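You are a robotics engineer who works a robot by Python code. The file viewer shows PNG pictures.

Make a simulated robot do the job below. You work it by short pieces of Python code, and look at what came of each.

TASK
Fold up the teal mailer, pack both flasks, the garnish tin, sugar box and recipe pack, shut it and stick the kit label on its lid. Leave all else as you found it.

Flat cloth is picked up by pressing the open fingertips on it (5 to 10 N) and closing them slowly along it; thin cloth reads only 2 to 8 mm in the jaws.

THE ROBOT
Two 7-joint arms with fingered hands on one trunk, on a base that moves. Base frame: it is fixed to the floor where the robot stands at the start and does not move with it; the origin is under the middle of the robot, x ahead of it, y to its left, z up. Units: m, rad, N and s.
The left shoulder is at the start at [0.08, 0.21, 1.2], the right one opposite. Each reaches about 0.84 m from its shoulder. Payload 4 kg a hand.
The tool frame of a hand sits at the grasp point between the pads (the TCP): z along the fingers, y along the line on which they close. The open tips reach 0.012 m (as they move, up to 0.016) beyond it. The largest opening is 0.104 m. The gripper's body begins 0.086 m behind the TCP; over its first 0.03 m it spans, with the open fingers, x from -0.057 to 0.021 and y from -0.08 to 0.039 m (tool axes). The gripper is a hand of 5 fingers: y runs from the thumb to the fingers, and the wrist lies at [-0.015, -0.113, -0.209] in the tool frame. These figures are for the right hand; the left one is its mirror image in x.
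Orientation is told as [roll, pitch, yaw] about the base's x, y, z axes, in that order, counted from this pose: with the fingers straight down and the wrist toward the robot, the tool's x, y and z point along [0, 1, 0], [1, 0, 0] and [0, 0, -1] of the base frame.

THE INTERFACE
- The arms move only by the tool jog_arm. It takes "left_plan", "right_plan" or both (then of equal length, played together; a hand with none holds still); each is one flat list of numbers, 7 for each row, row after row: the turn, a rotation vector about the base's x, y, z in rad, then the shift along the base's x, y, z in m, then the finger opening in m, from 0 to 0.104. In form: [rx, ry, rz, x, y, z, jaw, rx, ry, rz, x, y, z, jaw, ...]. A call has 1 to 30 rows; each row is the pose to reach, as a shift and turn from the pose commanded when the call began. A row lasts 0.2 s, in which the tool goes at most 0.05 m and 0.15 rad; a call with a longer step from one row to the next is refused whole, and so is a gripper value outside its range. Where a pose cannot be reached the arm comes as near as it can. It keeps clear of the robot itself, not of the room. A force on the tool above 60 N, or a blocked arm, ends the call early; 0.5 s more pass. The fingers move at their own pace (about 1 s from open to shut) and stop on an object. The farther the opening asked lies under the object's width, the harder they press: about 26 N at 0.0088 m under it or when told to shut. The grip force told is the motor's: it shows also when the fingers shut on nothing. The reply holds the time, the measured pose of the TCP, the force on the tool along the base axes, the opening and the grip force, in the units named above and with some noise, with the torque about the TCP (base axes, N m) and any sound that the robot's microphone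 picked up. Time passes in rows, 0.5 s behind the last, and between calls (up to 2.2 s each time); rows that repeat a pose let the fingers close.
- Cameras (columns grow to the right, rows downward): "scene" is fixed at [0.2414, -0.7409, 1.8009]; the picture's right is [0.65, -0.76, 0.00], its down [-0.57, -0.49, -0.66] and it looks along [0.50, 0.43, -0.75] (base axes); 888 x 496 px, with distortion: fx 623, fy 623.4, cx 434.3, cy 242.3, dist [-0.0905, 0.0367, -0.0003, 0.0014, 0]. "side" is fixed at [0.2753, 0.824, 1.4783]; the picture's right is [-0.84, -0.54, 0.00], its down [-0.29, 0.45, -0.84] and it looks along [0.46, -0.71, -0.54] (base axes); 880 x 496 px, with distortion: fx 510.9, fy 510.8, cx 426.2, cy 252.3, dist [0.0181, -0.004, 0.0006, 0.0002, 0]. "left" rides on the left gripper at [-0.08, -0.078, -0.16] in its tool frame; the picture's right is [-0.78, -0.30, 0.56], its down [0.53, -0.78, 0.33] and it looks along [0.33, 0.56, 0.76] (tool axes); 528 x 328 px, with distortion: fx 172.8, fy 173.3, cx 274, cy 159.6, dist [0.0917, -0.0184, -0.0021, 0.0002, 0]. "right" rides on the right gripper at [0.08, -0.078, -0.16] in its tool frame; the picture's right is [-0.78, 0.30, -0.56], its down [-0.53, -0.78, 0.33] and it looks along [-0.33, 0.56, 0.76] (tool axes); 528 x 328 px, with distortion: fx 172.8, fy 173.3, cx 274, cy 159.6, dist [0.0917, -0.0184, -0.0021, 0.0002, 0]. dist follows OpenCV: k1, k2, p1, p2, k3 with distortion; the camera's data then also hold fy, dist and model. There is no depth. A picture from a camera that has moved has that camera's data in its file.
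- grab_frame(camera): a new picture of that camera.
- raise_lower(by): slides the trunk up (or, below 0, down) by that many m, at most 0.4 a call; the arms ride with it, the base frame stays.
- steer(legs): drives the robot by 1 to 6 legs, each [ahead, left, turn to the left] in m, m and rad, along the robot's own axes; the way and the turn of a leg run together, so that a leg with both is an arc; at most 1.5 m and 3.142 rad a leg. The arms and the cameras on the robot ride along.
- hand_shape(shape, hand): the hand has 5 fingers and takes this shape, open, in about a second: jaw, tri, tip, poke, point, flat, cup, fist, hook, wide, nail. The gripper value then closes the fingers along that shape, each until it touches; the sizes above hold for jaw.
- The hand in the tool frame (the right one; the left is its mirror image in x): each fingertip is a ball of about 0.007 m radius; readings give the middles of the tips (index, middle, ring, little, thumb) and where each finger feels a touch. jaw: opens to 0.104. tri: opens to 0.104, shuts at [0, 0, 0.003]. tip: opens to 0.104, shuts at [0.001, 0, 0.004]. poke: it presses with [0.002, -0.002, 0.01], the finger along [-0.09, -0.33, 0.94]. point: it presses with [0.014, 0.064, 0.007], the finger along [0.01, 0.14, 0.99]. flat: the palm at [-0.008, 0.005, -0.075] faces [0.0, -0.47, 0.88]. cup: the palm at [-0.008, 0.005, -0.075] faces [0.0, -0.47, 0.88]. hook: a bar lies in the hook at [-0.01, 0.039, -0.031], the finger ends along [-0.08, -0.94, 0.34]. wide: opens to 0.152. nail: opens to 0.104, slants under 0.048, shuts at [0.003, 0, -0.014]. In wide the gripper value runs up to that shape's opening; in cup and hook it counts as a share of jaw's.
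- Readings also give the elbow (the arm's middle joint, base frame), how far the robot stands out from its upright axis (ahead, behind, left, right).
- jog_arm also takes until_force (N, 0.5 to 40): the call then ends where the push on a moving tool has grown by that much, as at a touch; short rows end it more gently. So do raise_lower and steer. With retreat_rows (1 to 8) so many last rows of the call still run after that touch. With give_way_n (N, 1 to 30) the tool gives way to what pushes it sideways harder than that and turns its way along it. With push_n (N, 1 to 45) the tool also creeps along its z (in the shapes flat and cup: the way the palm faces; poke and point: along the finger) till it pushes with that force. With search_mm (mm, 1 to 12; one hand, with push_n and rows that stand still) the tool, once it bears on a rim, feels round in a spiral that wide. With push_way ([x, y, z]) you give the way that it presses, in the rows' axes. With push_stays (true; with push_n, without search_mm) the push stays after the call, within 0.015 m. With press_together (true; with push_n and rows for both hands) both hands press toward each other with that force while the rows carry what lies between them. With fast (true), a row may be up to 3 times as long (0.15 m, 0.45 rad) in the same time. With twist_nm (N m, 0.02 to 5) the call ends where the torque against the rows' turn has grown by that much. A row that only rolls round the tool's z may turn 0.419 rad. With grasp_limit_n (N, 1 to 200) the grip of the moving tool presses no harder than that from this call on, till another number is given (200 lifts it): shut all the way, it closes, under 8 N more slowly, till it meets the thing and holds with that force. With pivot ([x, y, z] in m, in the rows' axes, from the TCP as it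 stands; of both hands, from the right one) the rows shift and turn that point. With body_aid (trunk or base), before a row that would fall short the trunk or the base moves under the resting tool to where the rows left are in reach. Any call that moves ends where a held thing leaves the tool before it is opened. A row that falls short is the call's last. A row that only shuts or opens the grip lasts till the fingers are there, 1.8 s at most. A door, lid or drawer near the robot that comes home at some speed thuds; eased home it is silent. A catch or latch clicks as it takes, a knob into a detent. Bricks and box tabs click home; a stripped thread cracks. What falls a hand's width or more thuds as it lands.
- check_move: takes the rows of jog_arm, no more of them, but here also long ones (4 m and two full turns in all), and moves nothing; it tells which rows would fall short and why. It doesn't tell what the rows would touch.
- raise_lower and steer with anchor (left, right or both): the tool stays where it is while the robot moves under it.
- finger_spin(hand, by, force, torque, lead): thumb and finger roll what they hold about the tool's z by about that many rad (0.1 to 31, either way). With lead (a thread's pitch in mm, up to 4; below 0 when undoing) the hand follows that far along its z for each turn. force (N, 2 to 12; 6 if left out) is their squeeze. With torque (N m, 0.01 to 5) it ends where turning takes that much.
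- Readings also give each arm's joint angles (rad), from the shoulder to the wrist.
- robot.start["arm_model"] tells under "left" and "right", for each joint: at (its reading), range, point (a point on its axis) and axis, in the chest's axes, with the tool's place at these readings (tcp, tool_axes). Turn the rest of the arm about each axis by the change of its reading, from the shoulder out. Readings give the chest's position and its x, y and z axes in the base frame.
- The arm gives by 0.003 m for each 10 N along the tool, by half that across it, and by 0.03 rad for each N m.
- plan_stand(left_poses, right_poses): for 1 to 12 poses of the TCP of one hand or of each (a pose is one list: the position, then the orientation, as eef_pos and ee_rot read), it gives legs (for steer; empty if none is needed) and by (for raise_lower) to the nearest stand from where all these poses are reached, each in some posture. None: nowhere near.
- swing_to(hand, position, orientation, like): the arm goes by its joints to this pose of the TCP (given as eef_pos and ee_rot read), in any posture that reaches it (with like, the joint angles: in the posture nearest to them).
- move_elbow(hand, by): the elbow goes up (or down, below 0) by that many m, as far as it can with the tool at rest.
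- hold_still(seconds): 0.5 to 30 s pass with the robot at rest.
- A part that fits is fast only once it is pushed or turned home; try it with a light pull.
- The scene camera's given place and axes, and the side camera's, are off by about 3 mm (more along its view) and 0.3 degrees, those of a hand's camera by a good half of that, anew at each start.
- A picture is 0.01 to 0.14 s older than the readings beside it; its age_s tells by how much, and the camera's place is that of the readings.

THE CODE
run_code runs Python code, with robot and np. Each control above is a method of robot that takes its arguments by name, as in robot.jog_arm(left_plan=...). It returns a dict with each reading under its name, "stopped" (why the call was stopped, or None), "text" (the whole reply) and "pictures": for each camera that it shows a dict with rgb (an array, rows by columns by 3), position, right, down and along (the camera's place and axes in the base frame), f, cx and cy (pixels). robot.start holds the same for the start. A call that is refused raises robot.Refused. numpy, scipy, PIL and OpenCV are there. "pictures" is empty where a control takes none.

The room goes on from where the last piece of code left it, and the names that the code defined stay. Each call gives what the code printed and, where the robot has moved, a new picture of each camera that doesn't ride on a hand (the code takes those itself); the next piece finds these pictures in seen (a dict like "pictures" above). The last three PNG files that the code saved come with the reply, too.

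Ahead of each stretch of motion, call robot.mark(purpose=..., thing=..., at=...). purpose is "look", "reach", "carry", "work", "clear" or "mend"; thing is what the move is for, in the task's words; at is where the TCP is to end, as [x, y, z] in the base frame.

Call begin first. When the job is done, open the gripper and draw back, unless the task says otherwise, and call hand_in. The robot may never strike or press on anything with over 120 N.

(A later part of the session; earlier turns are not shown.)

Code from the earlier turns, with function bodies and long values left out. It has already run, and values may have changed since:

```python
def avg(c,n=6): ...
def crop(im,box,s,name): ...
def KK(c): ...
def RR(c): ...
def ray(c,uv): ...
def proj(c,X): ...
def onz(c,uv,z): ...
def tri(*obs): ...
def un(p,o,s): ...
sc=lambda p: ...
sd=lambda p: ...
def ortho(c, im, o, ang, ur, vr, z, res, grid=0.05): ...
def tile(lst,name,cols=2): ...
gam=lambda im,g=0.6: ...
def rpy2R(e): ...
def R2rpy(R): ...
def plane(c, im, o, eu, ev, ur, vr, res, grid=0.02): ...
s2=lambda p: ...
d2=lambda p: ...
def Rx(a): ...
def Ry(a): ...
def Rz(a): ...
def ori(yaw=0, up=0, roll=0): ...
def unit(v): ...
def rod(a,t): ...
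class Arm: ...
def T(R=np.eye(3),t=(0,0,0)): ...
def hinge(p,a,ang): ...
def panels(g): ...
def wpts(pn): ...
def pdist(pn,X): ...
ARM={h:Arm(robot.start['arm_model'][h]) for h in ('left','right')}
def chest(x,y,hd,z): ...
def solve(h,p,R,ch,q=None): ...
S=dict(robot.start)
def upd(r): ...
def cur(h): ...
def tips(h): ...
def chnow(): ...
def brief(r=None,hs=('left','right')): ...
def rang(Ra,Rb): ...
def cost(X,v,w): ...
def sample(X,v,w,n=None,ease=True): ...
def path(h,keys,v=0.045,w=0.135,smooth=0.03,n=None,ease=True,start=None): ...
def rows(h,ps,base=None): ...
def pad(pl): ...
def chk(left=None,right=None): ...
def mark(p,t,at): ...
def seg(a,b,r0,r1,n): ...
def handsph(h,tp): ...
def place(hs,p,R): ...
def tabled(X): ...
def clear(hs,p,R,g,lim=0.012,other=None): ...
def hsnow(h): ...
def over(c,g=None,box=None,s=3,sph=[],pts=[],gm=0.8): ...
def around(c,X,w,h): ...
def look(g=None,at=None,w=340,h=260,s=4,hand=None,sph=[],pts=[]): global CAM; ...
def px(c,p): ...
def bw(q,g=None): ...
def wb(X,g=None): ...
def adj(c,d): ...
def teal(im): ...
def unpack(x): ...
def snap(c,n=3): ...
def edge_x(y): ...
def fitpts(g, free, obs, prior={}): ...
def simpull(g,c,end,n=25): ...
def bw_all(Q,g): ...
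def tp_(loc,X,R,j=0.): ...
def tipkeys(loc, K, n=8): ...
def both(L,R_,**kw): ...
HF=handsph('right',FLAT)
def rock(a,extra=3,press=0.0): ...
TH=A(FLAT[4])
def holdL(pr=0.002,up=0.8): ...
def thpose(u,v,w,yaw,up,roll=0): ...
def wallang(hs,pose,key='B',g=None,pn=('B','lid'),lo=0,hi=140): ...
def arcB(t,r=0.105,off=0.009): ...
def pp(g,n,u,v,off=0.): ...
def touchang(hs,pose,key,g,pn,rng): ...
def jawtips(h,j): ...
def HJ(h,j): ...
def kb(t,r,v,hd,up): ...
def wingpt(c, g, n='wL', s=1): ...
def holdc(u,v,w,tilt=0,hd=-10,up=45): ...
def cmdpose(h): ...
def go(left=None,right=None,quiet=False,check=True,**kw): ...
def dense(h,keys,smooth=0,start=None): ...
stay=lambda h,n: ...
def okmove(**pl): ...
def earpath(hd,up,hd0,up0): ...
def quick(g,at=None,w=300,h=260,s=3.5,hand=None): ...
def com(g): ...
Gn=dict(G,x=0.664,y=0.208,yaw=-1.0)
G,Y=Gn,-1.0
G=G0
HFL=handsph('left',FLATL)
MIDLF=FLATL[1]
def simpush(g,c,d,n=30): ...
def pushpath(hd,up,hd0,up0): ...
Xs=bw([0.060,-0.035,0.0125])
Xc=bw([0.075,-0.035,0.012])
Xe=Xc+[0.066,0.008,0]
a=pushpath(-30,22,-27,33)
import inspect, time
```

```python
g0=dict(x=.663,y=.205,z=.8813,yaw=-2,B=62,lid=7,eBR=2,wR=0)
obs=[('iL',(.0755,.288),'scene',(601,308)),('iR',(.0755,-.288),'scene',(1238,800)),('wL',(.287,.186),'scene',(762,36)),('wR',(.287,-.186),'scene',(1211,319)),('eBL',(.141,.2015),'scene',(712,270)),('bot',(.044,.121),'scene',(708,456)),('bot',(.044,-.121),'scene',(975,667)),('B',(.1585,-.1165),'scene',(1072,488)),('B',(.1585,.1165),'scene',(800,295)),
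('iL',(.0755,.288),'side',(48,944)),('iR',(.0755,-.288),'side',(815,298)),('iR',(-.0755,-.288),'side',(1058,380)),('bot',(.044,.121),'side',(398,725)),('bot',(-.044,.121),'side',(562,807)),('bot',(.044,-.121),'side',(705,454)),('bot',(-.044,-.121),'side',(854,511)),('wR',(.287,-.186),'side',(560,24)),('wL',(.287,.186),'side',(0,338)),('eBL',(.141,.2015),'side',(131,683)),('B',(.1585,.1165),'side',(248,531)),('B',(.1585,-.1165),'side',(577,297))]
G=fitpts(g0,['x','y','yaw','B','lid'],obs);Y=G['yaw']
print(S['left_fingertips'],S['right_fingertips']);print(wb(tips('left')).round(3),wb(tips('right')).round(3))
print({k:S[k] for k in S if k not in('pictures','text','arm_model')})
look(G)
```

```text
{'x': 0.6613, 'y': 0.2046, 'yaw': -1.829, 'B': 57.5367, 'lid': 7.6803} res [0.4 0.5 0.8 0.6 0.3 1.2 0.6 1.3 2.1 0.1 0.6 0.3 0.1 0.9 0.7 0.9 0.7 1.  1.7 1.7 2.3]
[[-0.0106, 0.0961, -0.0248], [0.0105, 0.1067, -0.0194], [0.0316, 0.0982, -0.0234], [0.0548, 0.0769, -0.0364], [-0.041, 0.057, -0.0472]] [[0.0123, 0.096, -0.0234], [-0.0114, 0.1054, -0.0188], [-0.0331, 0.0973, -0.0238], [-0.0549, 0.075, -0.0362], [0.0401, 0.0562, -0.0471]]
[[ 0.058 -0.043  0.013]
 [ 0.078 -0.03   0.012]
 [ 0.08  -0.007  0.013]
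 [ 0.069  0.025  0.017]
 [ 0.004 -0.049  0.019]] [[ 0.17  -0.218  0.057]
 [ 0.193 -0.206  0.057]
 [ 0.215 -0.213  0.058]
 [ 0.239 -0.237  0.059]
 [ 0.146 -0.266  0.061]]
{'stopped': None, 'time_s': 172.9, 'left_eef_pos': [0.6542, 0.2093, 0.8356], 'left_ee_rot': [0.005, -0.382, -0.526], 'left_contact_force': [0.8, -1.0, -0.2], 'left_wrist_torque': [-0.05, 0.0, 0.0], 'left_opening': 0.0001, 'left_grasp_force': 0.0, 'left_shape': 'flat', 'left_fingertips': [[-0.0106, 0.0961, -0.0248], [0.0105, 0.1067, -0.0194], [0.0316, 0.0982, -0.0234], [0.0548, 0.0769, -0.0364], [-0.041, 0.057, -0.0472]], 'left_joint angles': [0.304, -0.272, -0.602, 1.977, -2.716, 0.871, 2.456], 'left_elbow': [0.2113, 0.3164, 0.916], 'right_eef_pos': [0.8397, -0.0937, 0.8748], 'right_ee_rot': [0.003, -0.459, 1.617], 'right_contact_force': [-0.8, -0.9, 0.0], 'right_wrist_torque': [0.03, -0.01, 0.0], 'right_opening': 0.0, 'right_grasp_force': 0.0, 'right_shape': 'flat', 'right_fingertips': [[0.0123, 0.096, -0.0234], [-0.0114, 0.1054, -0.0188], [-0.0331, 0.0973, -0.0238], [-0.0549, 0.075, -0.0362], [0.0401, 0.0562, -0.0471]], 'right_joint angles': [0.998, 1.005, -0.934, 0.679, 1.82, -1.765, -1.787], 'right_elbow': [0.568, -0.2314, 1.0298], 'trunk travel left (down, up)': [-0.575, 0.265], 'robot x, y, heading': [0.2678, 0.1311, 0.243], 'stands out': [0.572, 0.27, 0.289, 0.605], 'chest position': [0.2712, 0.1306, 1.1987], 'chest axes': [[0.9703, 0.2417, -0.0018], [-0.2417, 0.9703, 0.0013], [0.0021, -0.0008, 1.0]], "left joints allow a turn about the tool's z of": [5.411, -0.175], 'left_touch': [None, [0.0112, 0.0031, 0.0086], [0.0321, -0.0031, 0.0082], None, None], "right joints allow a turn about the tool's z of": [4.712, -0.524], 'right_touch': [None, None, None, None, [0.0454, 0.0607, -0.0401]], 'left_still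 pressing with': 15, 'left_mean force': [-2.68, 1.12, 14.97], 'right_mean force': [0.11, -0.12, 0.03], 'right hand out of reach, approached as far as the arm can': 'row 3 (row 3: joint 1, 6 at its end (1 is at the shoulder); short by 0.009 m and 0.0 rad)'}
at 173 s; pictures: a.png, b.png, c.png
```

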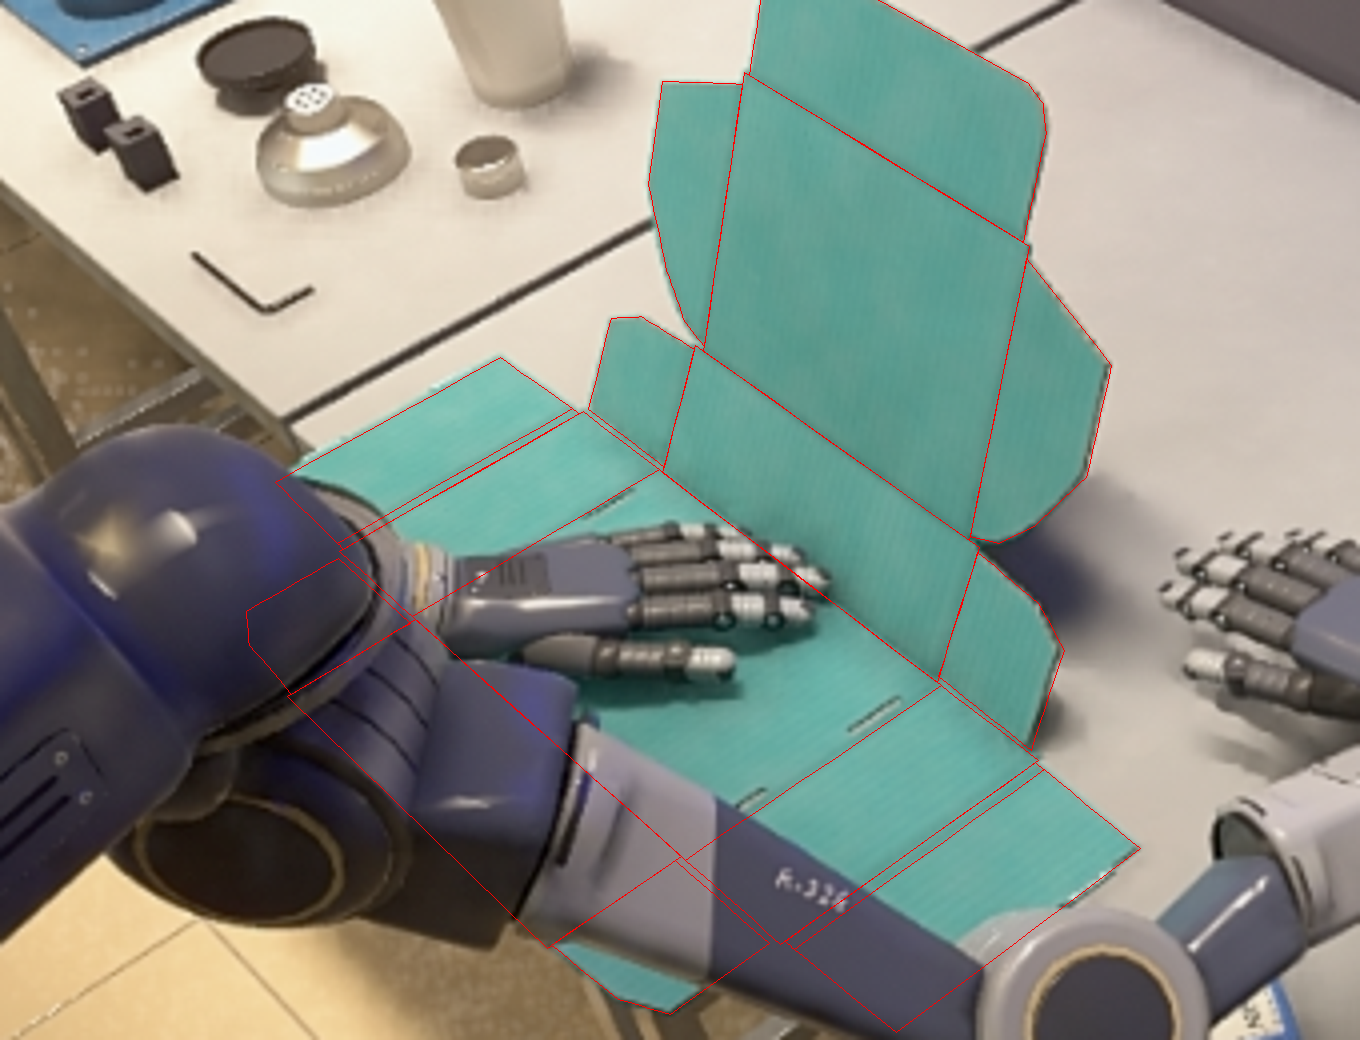

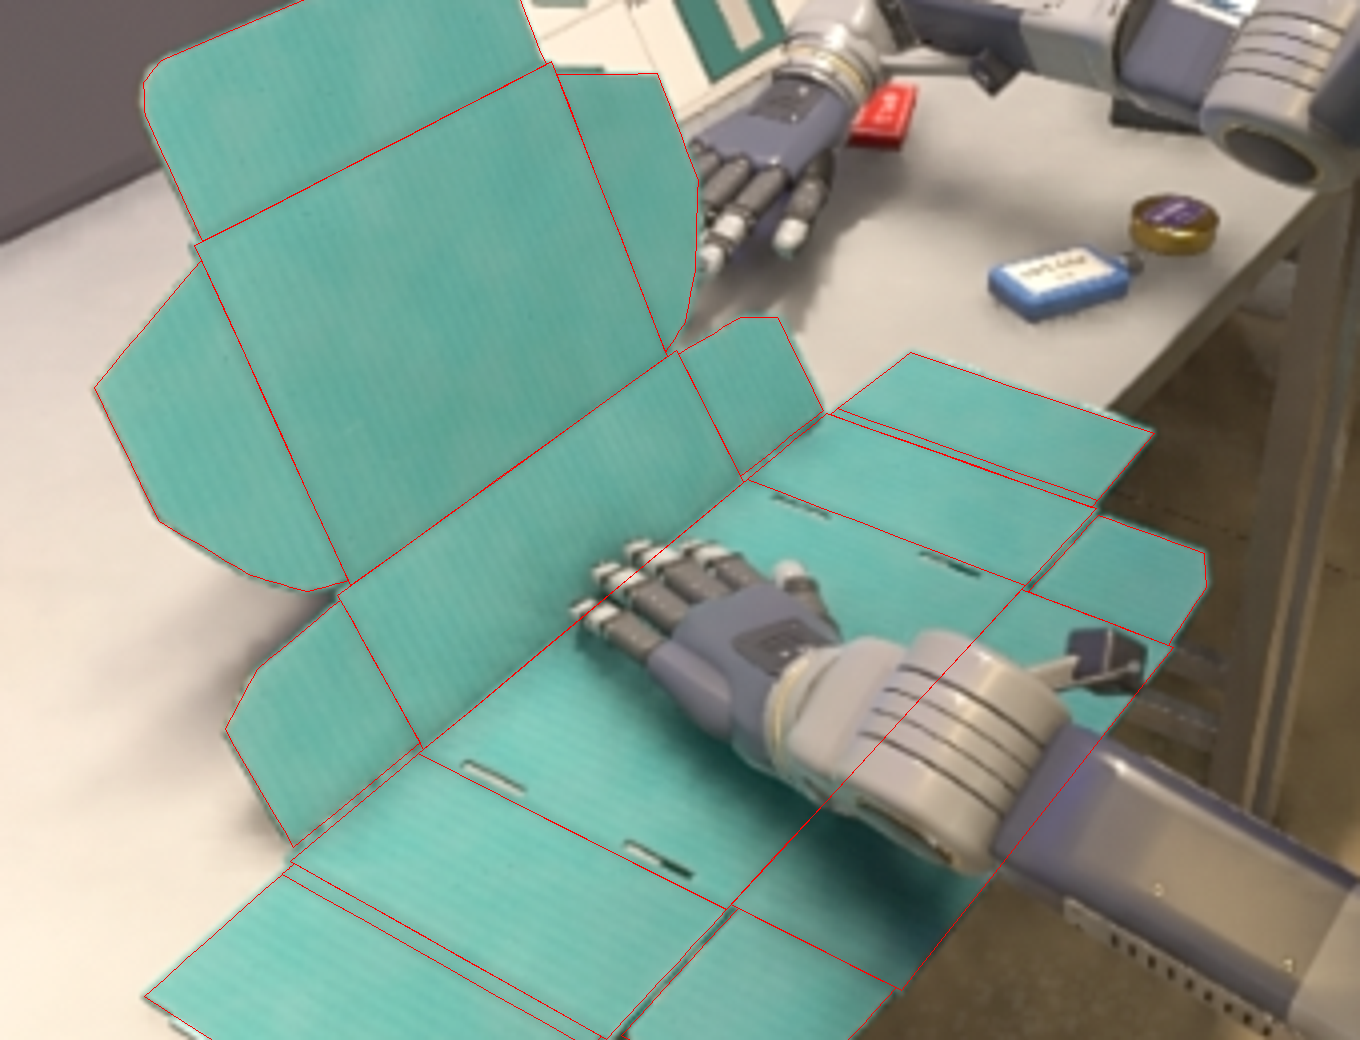

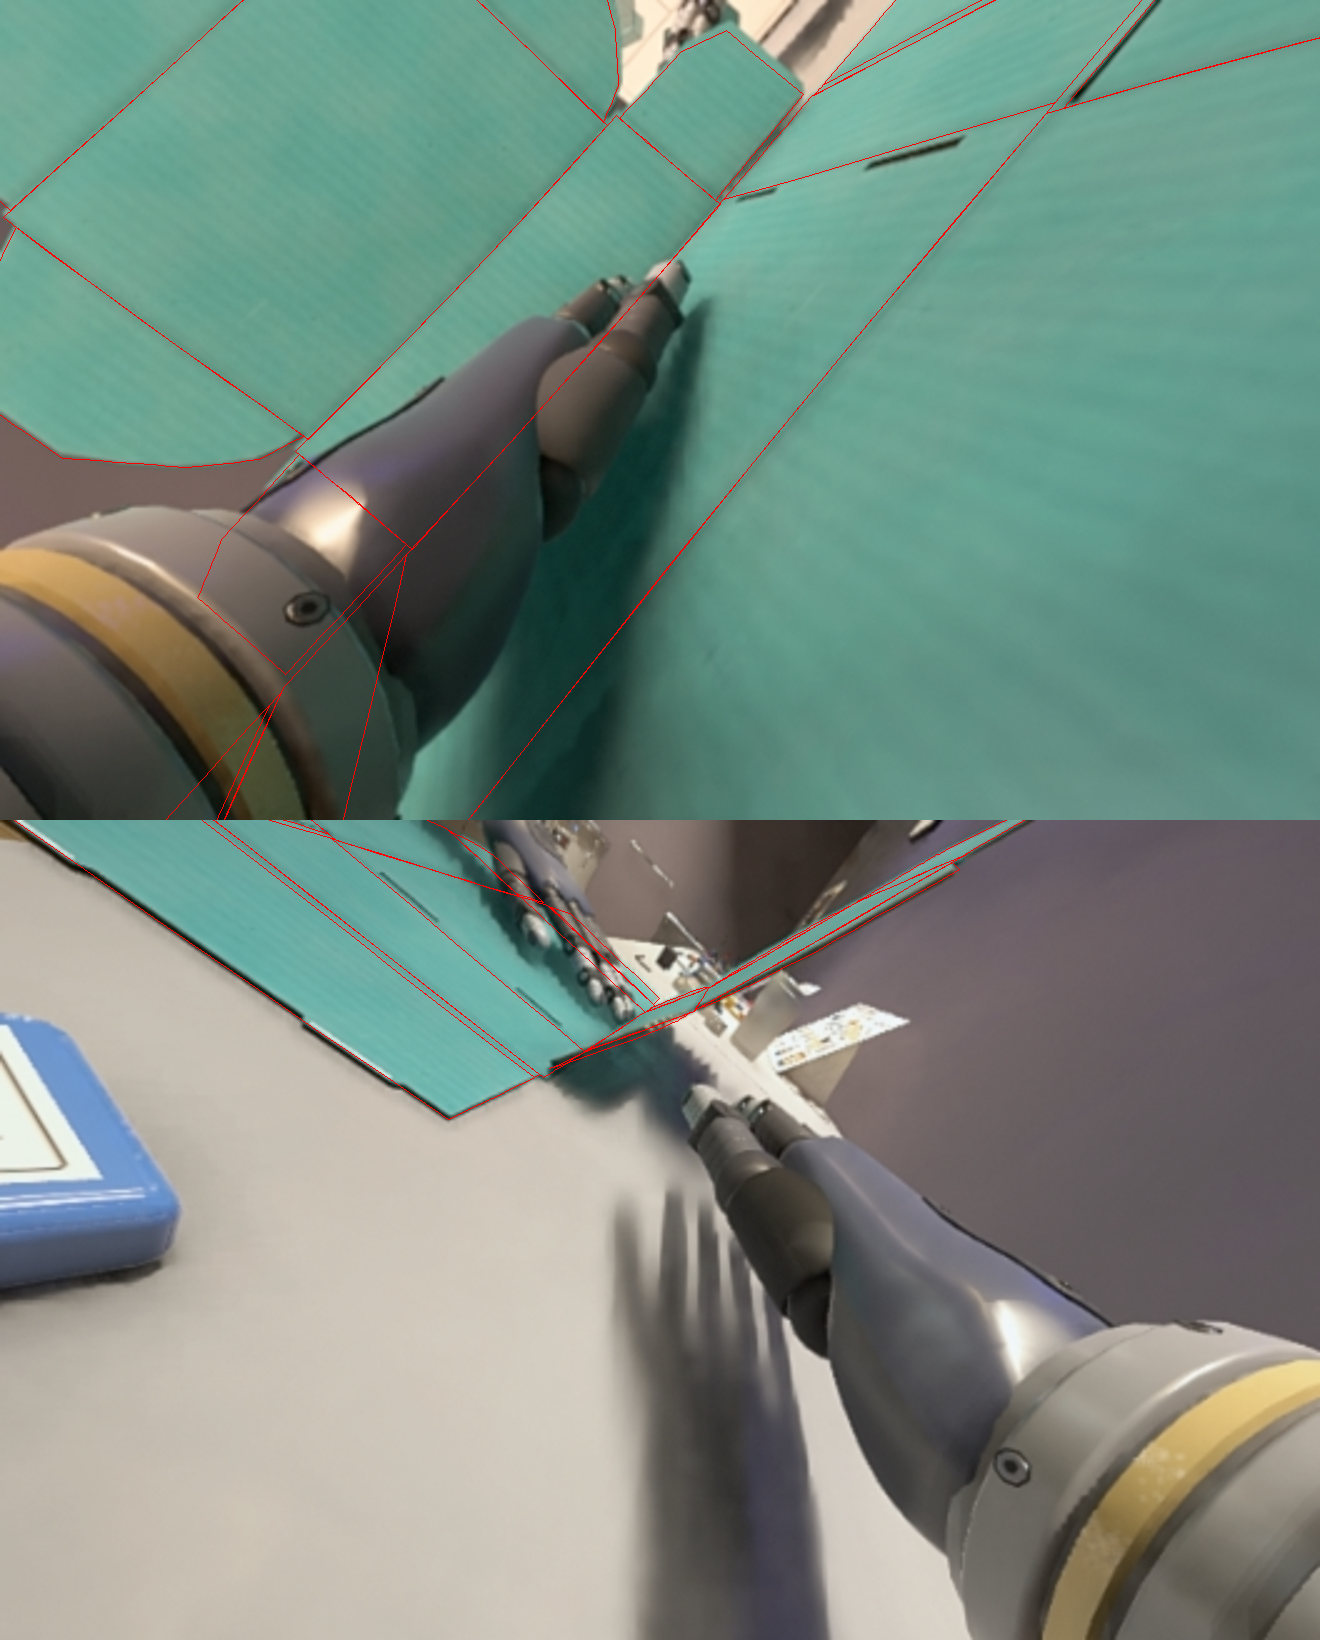

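```python
print(MIDLF,TH,ARM['left'].lim.round(2))
for hd,up,u in ((-28,22,.02),(-28,20,.02),(-28,18,.02),(-28,20,.0),(-35,20,.01),(-28,20,.03)):
    hp=tp_(MIDLF,bw([u,-.02,.0085]),ori(Y+hd,up),.104)
    ok=okmove(left=path('left',[hp]))
    hq=(hp[0]-[0,0,.007],hp[1])
    print(hd,up,u,ok,'|',clear(HFL,*hq,dict(G,B=60),0.012),'| wall',touchang(HFL,hp,'B',G,('B',),range(100,180)),'lid',touchang(HFL,hp,'B',dict(G,lid=0),('lid','tuck','wL','wR'),range(100,180)))
K=[thpose(0.165,-0.16,0.06,92,27),kb(57,0.075,-0.075,90,27),kb(70,0.066,-0.06,90,27)]+[kb(t,0.062,-0.058,90,27) for t in (85,100,115,130,145,158)]
for k,t in zip(K,(57,57,70,85,100,115,130,145,158)):
    print(t,k[0].round(3),clear(HF,k[0],k[1],dict(G,B=t,lid=min(7,150-t)),0.01))
print(okmove(right=path('right',K,smooth=0.01)))
```

```text
[ 0.0103  0.1054 -0.0195] [ 0.04    0.0559 -0.0462] [[-1.87  1.87]
 [-1.15  2.16]
 [-2.57  2.57]
 [ 0.03  2.57]
 [-2.86  2.86]
 [-2.01  2.01]
 [-3.    3.  ]]
-28 22 0.02 (True, 'every row is in reach') | bot-midT:-7 F-thP:-2 table-midT:-4 | wall (158, 'litD') lid (152, 'litP')
-28 20 0.02 (True, 'every row is in reach') | bot-midT:-7 F-thP:1 table-midT:-4 | wall (157, 'litD') lid (151, 'litP')
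-28 18 0.02 (True, 'every row is in reach') | bot-midT:-7 F-thP:5 table-midT:-4 | wall (155, 'litD') lid (150, 'wrist')
-28 20 0.0 (True, 'every row is in reach') | bot-midT:-7 F-thP:-1 table-midT:-4 | wall (167, 'ringT') lid (155, 'wrist')
-35 20 0.01 (True, 'every row is in reach') | bot-midT:-7 F-thP:-1 table-midT:-4 | wall (159, 'litD') lid (152, 'litP')
-28 20 0.03 (True, 'every row is in reach') | bot-midT:-7 F-thP:4 table-midT:-4 | wall (149, 'litP') lid (148, 'litP')
57 [0.861 0.011 0.875] 
57 [0.827 0.095 0.873] B-thT:-0 lid-thT:0
70 [0.81  0.111 0.874] B-thT:-0 lid-thT:6
85 [0.793 0.113 0.876] B-thT:-0 lid-thT:9
100 [0.777 0.114 0.877] B-thT:0 lid-thT:9
115 [0.761 0.115 0.875] B-thT:-0 lid-thT:9
130 [0.746 0.115 0.868] B-thT:0 lid-thT:9
145 [0.733 0.115 0.858] B-thT:-0 lid-thT:9
158 [0.725 0.116 0.846] B-thP:-0 lid-thT:9 eBR-thP:7
(True, 'every row is in reach')
at 173 s; pictures: scene, side
```

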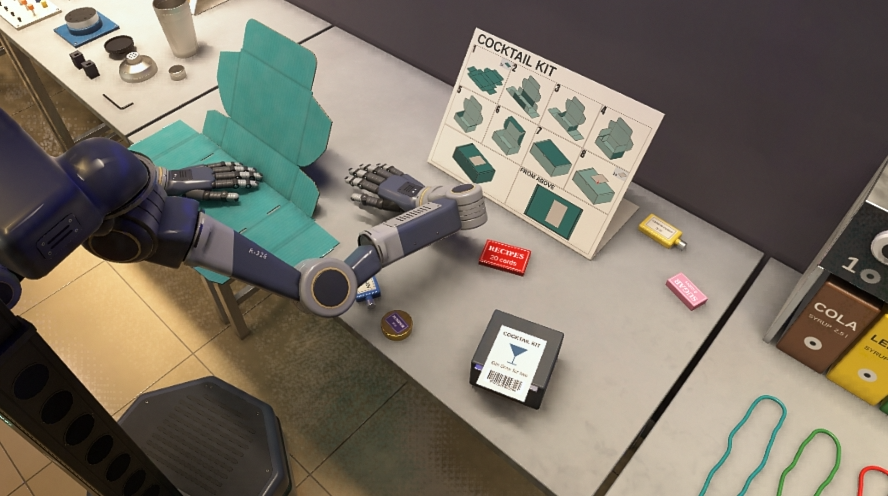

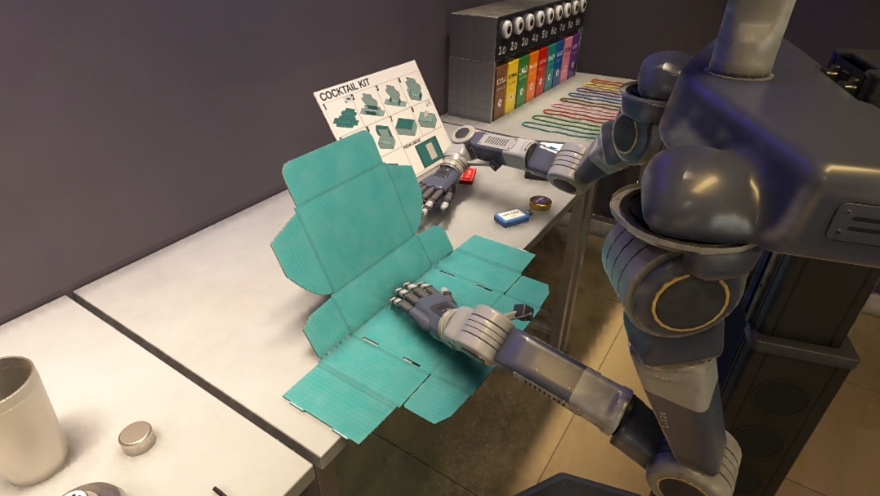

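```python
hp=tp_(MIDLF,bw([0.003,-.02,.0095]),ori(Y-28,19),.104)
Lk=[tp_(MIDLF,bw([0.04,-.025,.016]),ori(Y-29,20.5),.104),hp]
Rk=[thpose(0.165,-0.16,0.06,92,27),thpose(0.142,-0.075,0.055,90,27)]
for k in path('right',Rk): 
    c=clear(HF,k[0],k[1],G,0.008)
    if c:print(c)
mark('reach','teal mailer',hp[0])
l,r_=both(Lk,Rk)
go(left=l,right=r_)
mark('work','teal mailer',hp[0])
go(left=stay('left',8),push_n=11,push_way=[0,0,-1],push_stays=True,check=False)
print(wb(tips('left')).round(3),S['left_touch'])
look(G)
```

```text
t 174.6 stopped: None
  left [0.5773, 0.2241, 0.8382] [-0.006, -0.331, -0.517] F [-0.1, -0.5, 0.2] T [0.02, 0.01, 0.01] op 0.0001 g 0.0
  right [0.8413, 0.0976, 0.8691] [-0.001, -0.468, 1.547] F [0.3, -0.5, -0.4] T [0.02, 0.0, 0.03] op 0.0 g 0.1
  > left joints allow a turn about the tool's z of: [5.411, -0.175]
  > right joints allow a turn about the tool's z of: [4.014, -1.745]
t 176.7 stopped: None
  left [0.5789, 0.2224, 0.829] [-0.002, -0.368, -0.517] F [0.0, -0.5, 11.2] T [-0.34, -0.89, -0.02] op 0.0959 g 0.0
  right [0.8389, 0.0958, 0.8696] [-0.003, -0.469, 1.547] F [0.4, -0.1, -0.4] T [-0.01, 0.02, -0.01] op 0.0 g 0.0
  > left_mean force: [-0.74, 0.2, 6.68]
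  > left_still pressing with: 11
  > left_touch: [[-0.012, 0.095, -0.0208], [0.0108, 0.1066, -0.0165], [0.0328, 0.0976, -0.0201], -, -]
  > right_mean force: [0.27, 0.22, 0.13]
  > left joints allow a turn about the tool's z of: [5.411, -0.175]
[[-0.016 -0.033  0.007]
 [ 0.005 -0.019  0.007]
 [ 0.006  0.005  0.007]
 [-0.005  0.036  0.009]
 [-0.07  -0.038  0.012]] [[-0.012, 0.095, -0.0208], [0.0108, 0.1066, -0.0165], [0.0328, 0.0976, -0.0201], None, None]
at 177 s; pictures: scene, side, a.png, b.png, c.png
```

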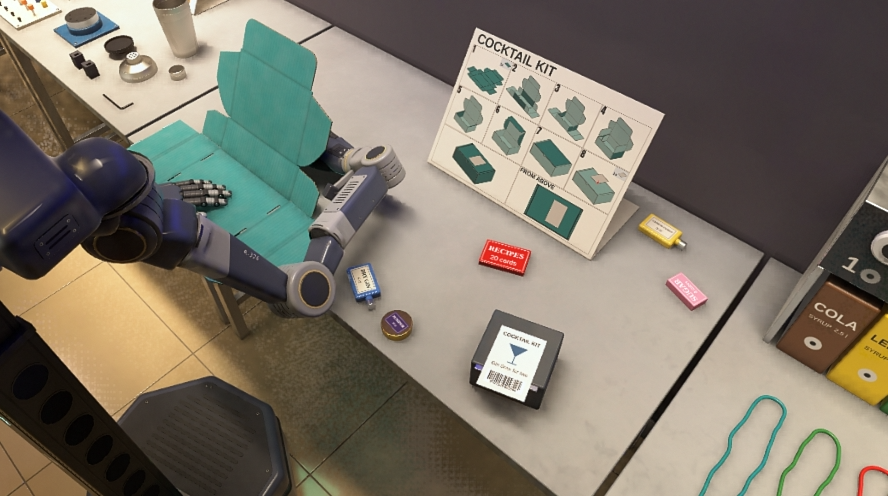

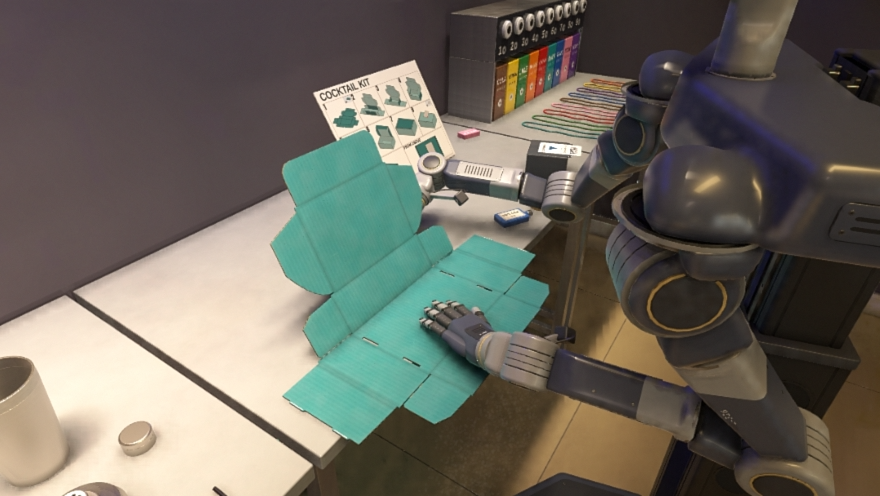

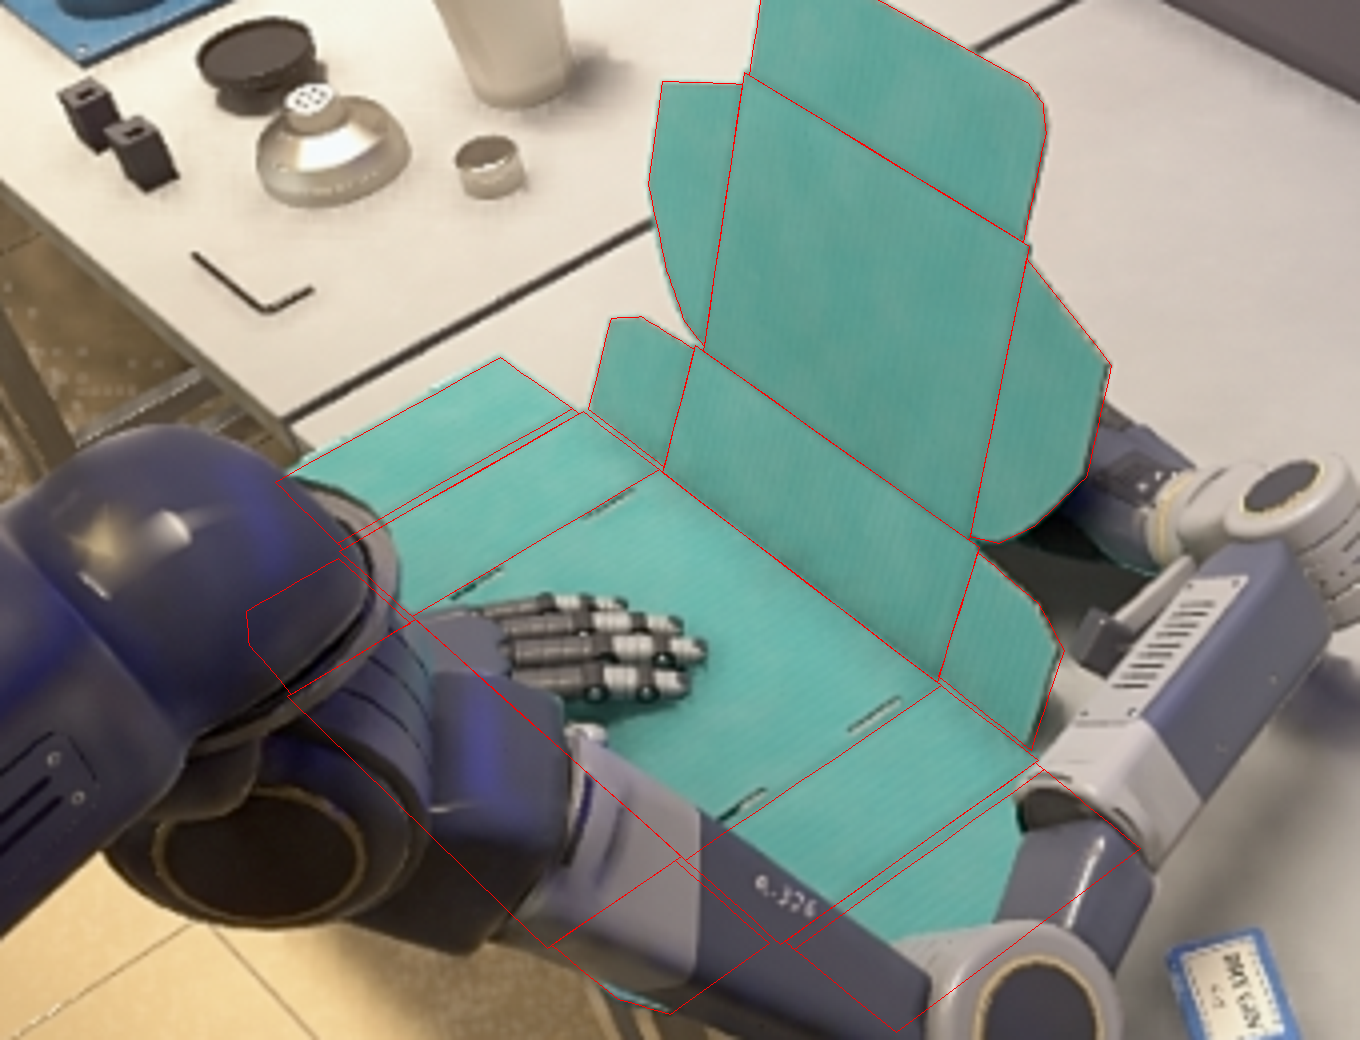

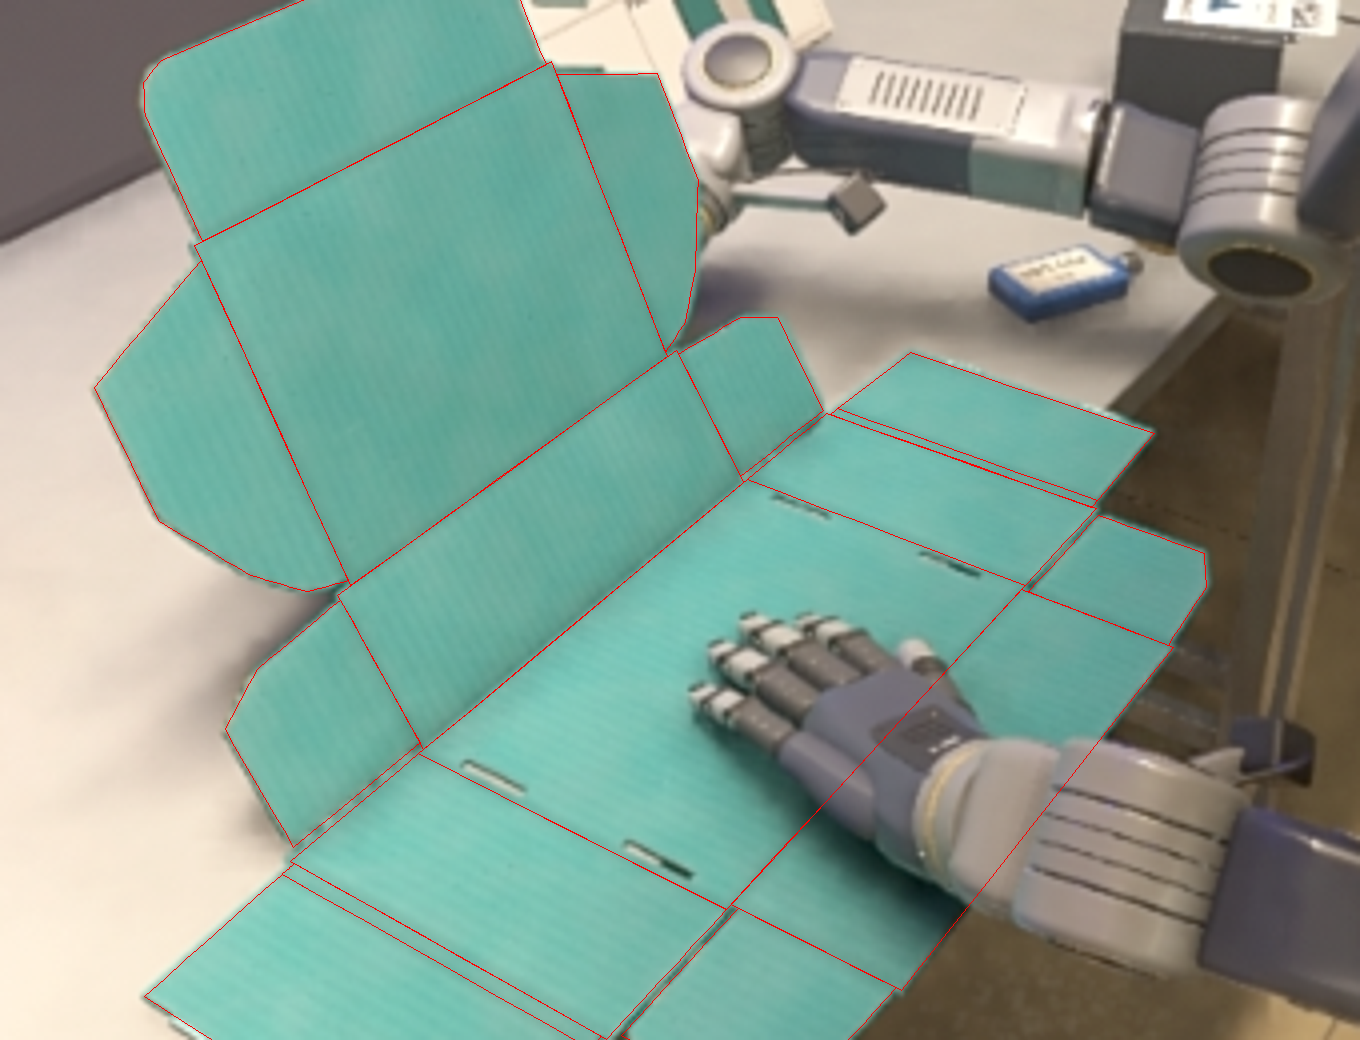

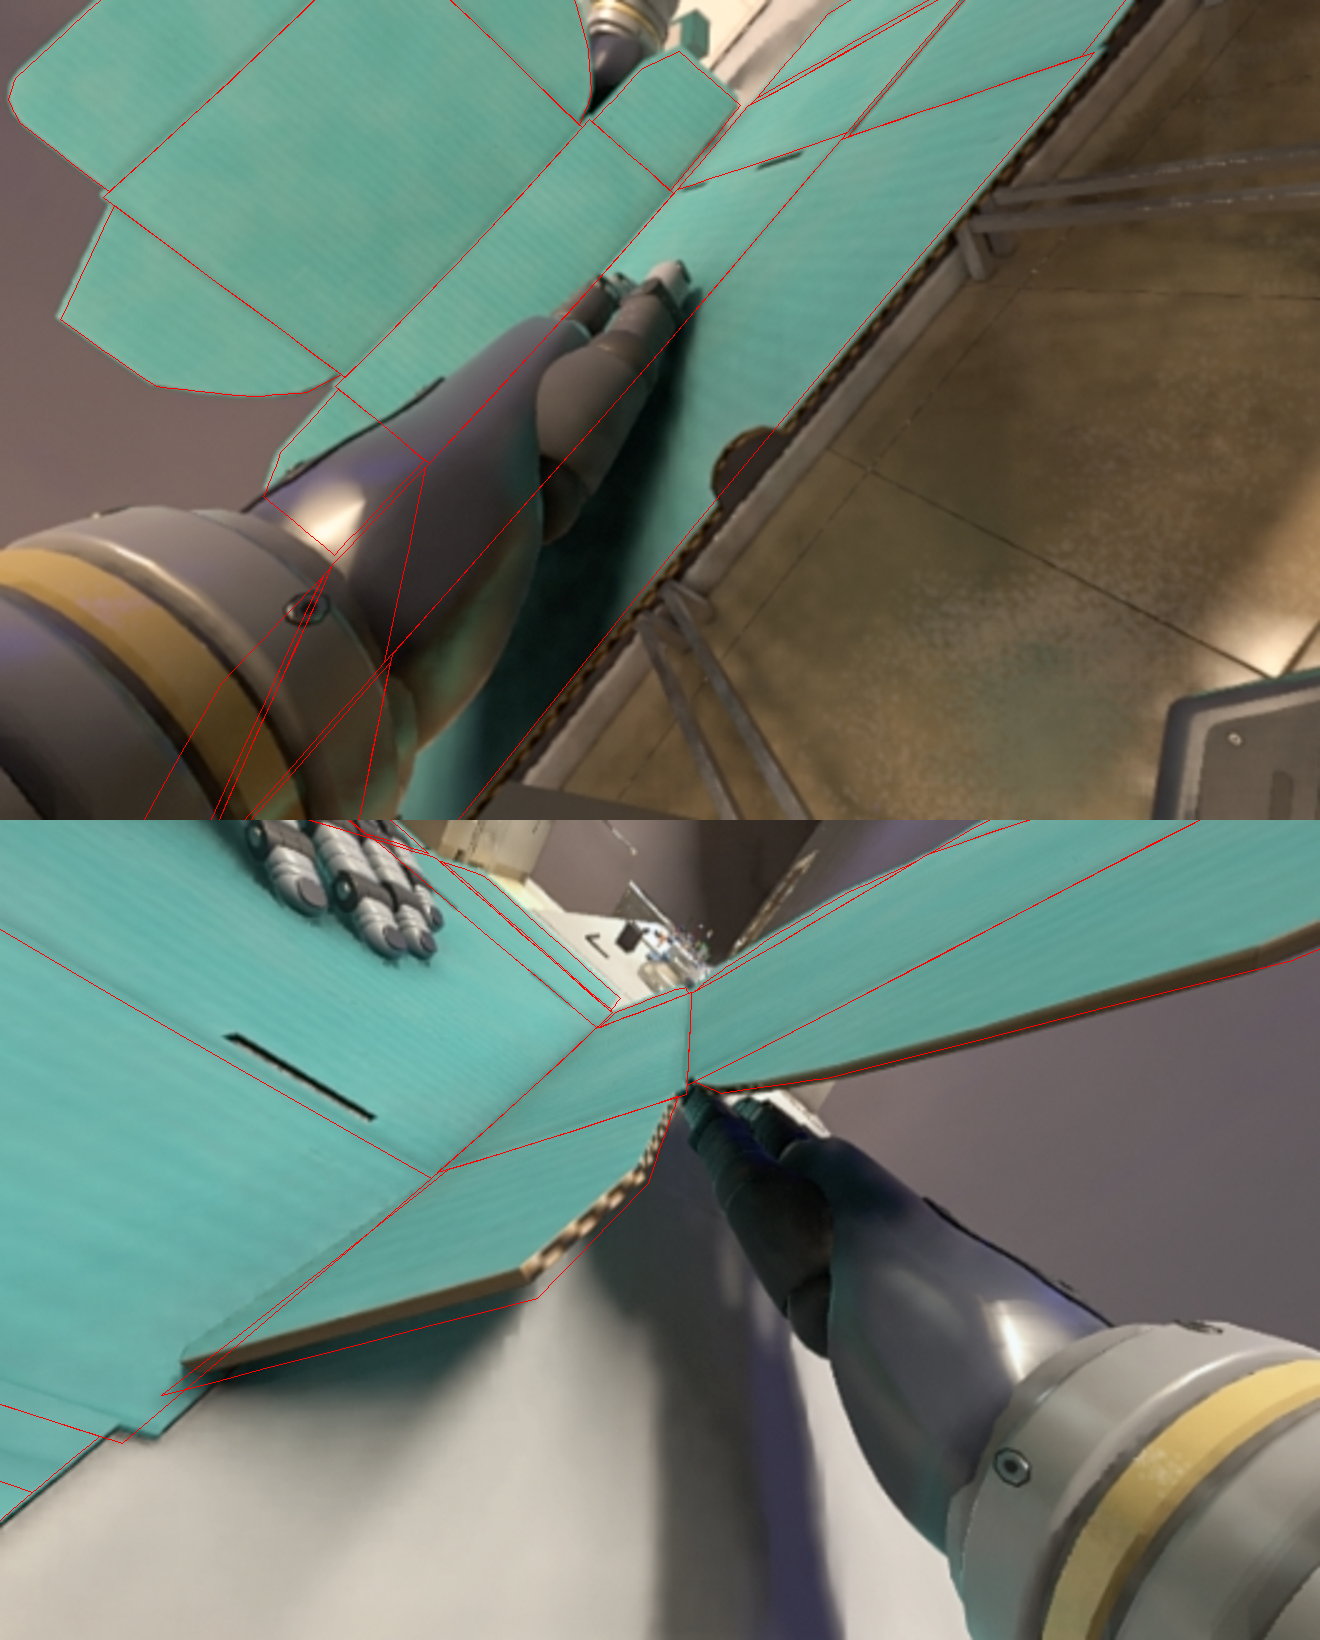

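```python
K=[kb(70,0.064,-0.065,90,27)]+[kb(t,0.062,-0.058,90,up) for t,up in ((85,27),(100,27),(115,26),(130,25),(142,23.5),(152,22))]
K2=[kb(163,0.062,-0.058,90,21)]
print(okmove(right=path('right',K+K2,smooth=0.01)))
for k,t in zip(K+K2,(70,85,100,115,130,142,152,163)): print(t,clear(HF,k[0],k[1],dict(G,B=t,lid=min(7,152-t)),0.008,other=place(hsnow('left'),*cur('left'))))
mark('work','teal mailer',K2[-1][0])
go(right=path('right',K,v=0.012,smooth=0.01))
print(wb(tips('right'))[4].round(3),S['right_touch'])
look(dict(G,B=152,lid=0))
```

```text
(True, 'every row is in reach')
70 B-thT:-0 lid-thT:8
85 B-thT:-0
100 B-thT:0
115 B-thT:-0
130 B-thT:0
142 B-thT:0
152 B-thT:0
163 B-thT:0
t 179.6 stopped: None
  left [0.5795, 0.2231, 0.8315] [0.0, -0.373, -0.516] F [-2.0, 0.7, 12.6] T [-0.43, -0.98, 0.02] op 0.0959 g 0.1
  right [0.731, 0.1093, 0.8582] [0.017, -0.399, 1.514] F [8.4, -2.0, 7.8] T [0.39, 0.84, -0.3] op 0.0 g 0.1
  > left_still pressing with: 11
  > left_touch: [[-0.0122, 0.0932, -0.0196], [0.0106, 0.1044, -0.015], [0.0333, 0.0955, -0.0183], -, -]
  > right_touch: [-, -, -, -, [0.0407, 0.0594, -0.0442]]
  > right joints allow a turn about the tool's z of: [2.793, -2.443]
[ 0.041 -0.056  0.046] [None, None, None, None, [0.0407, 0.0594, -0.0442]]
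at 180 s; pictures: scene, side, a.png, b.png, c.png
```

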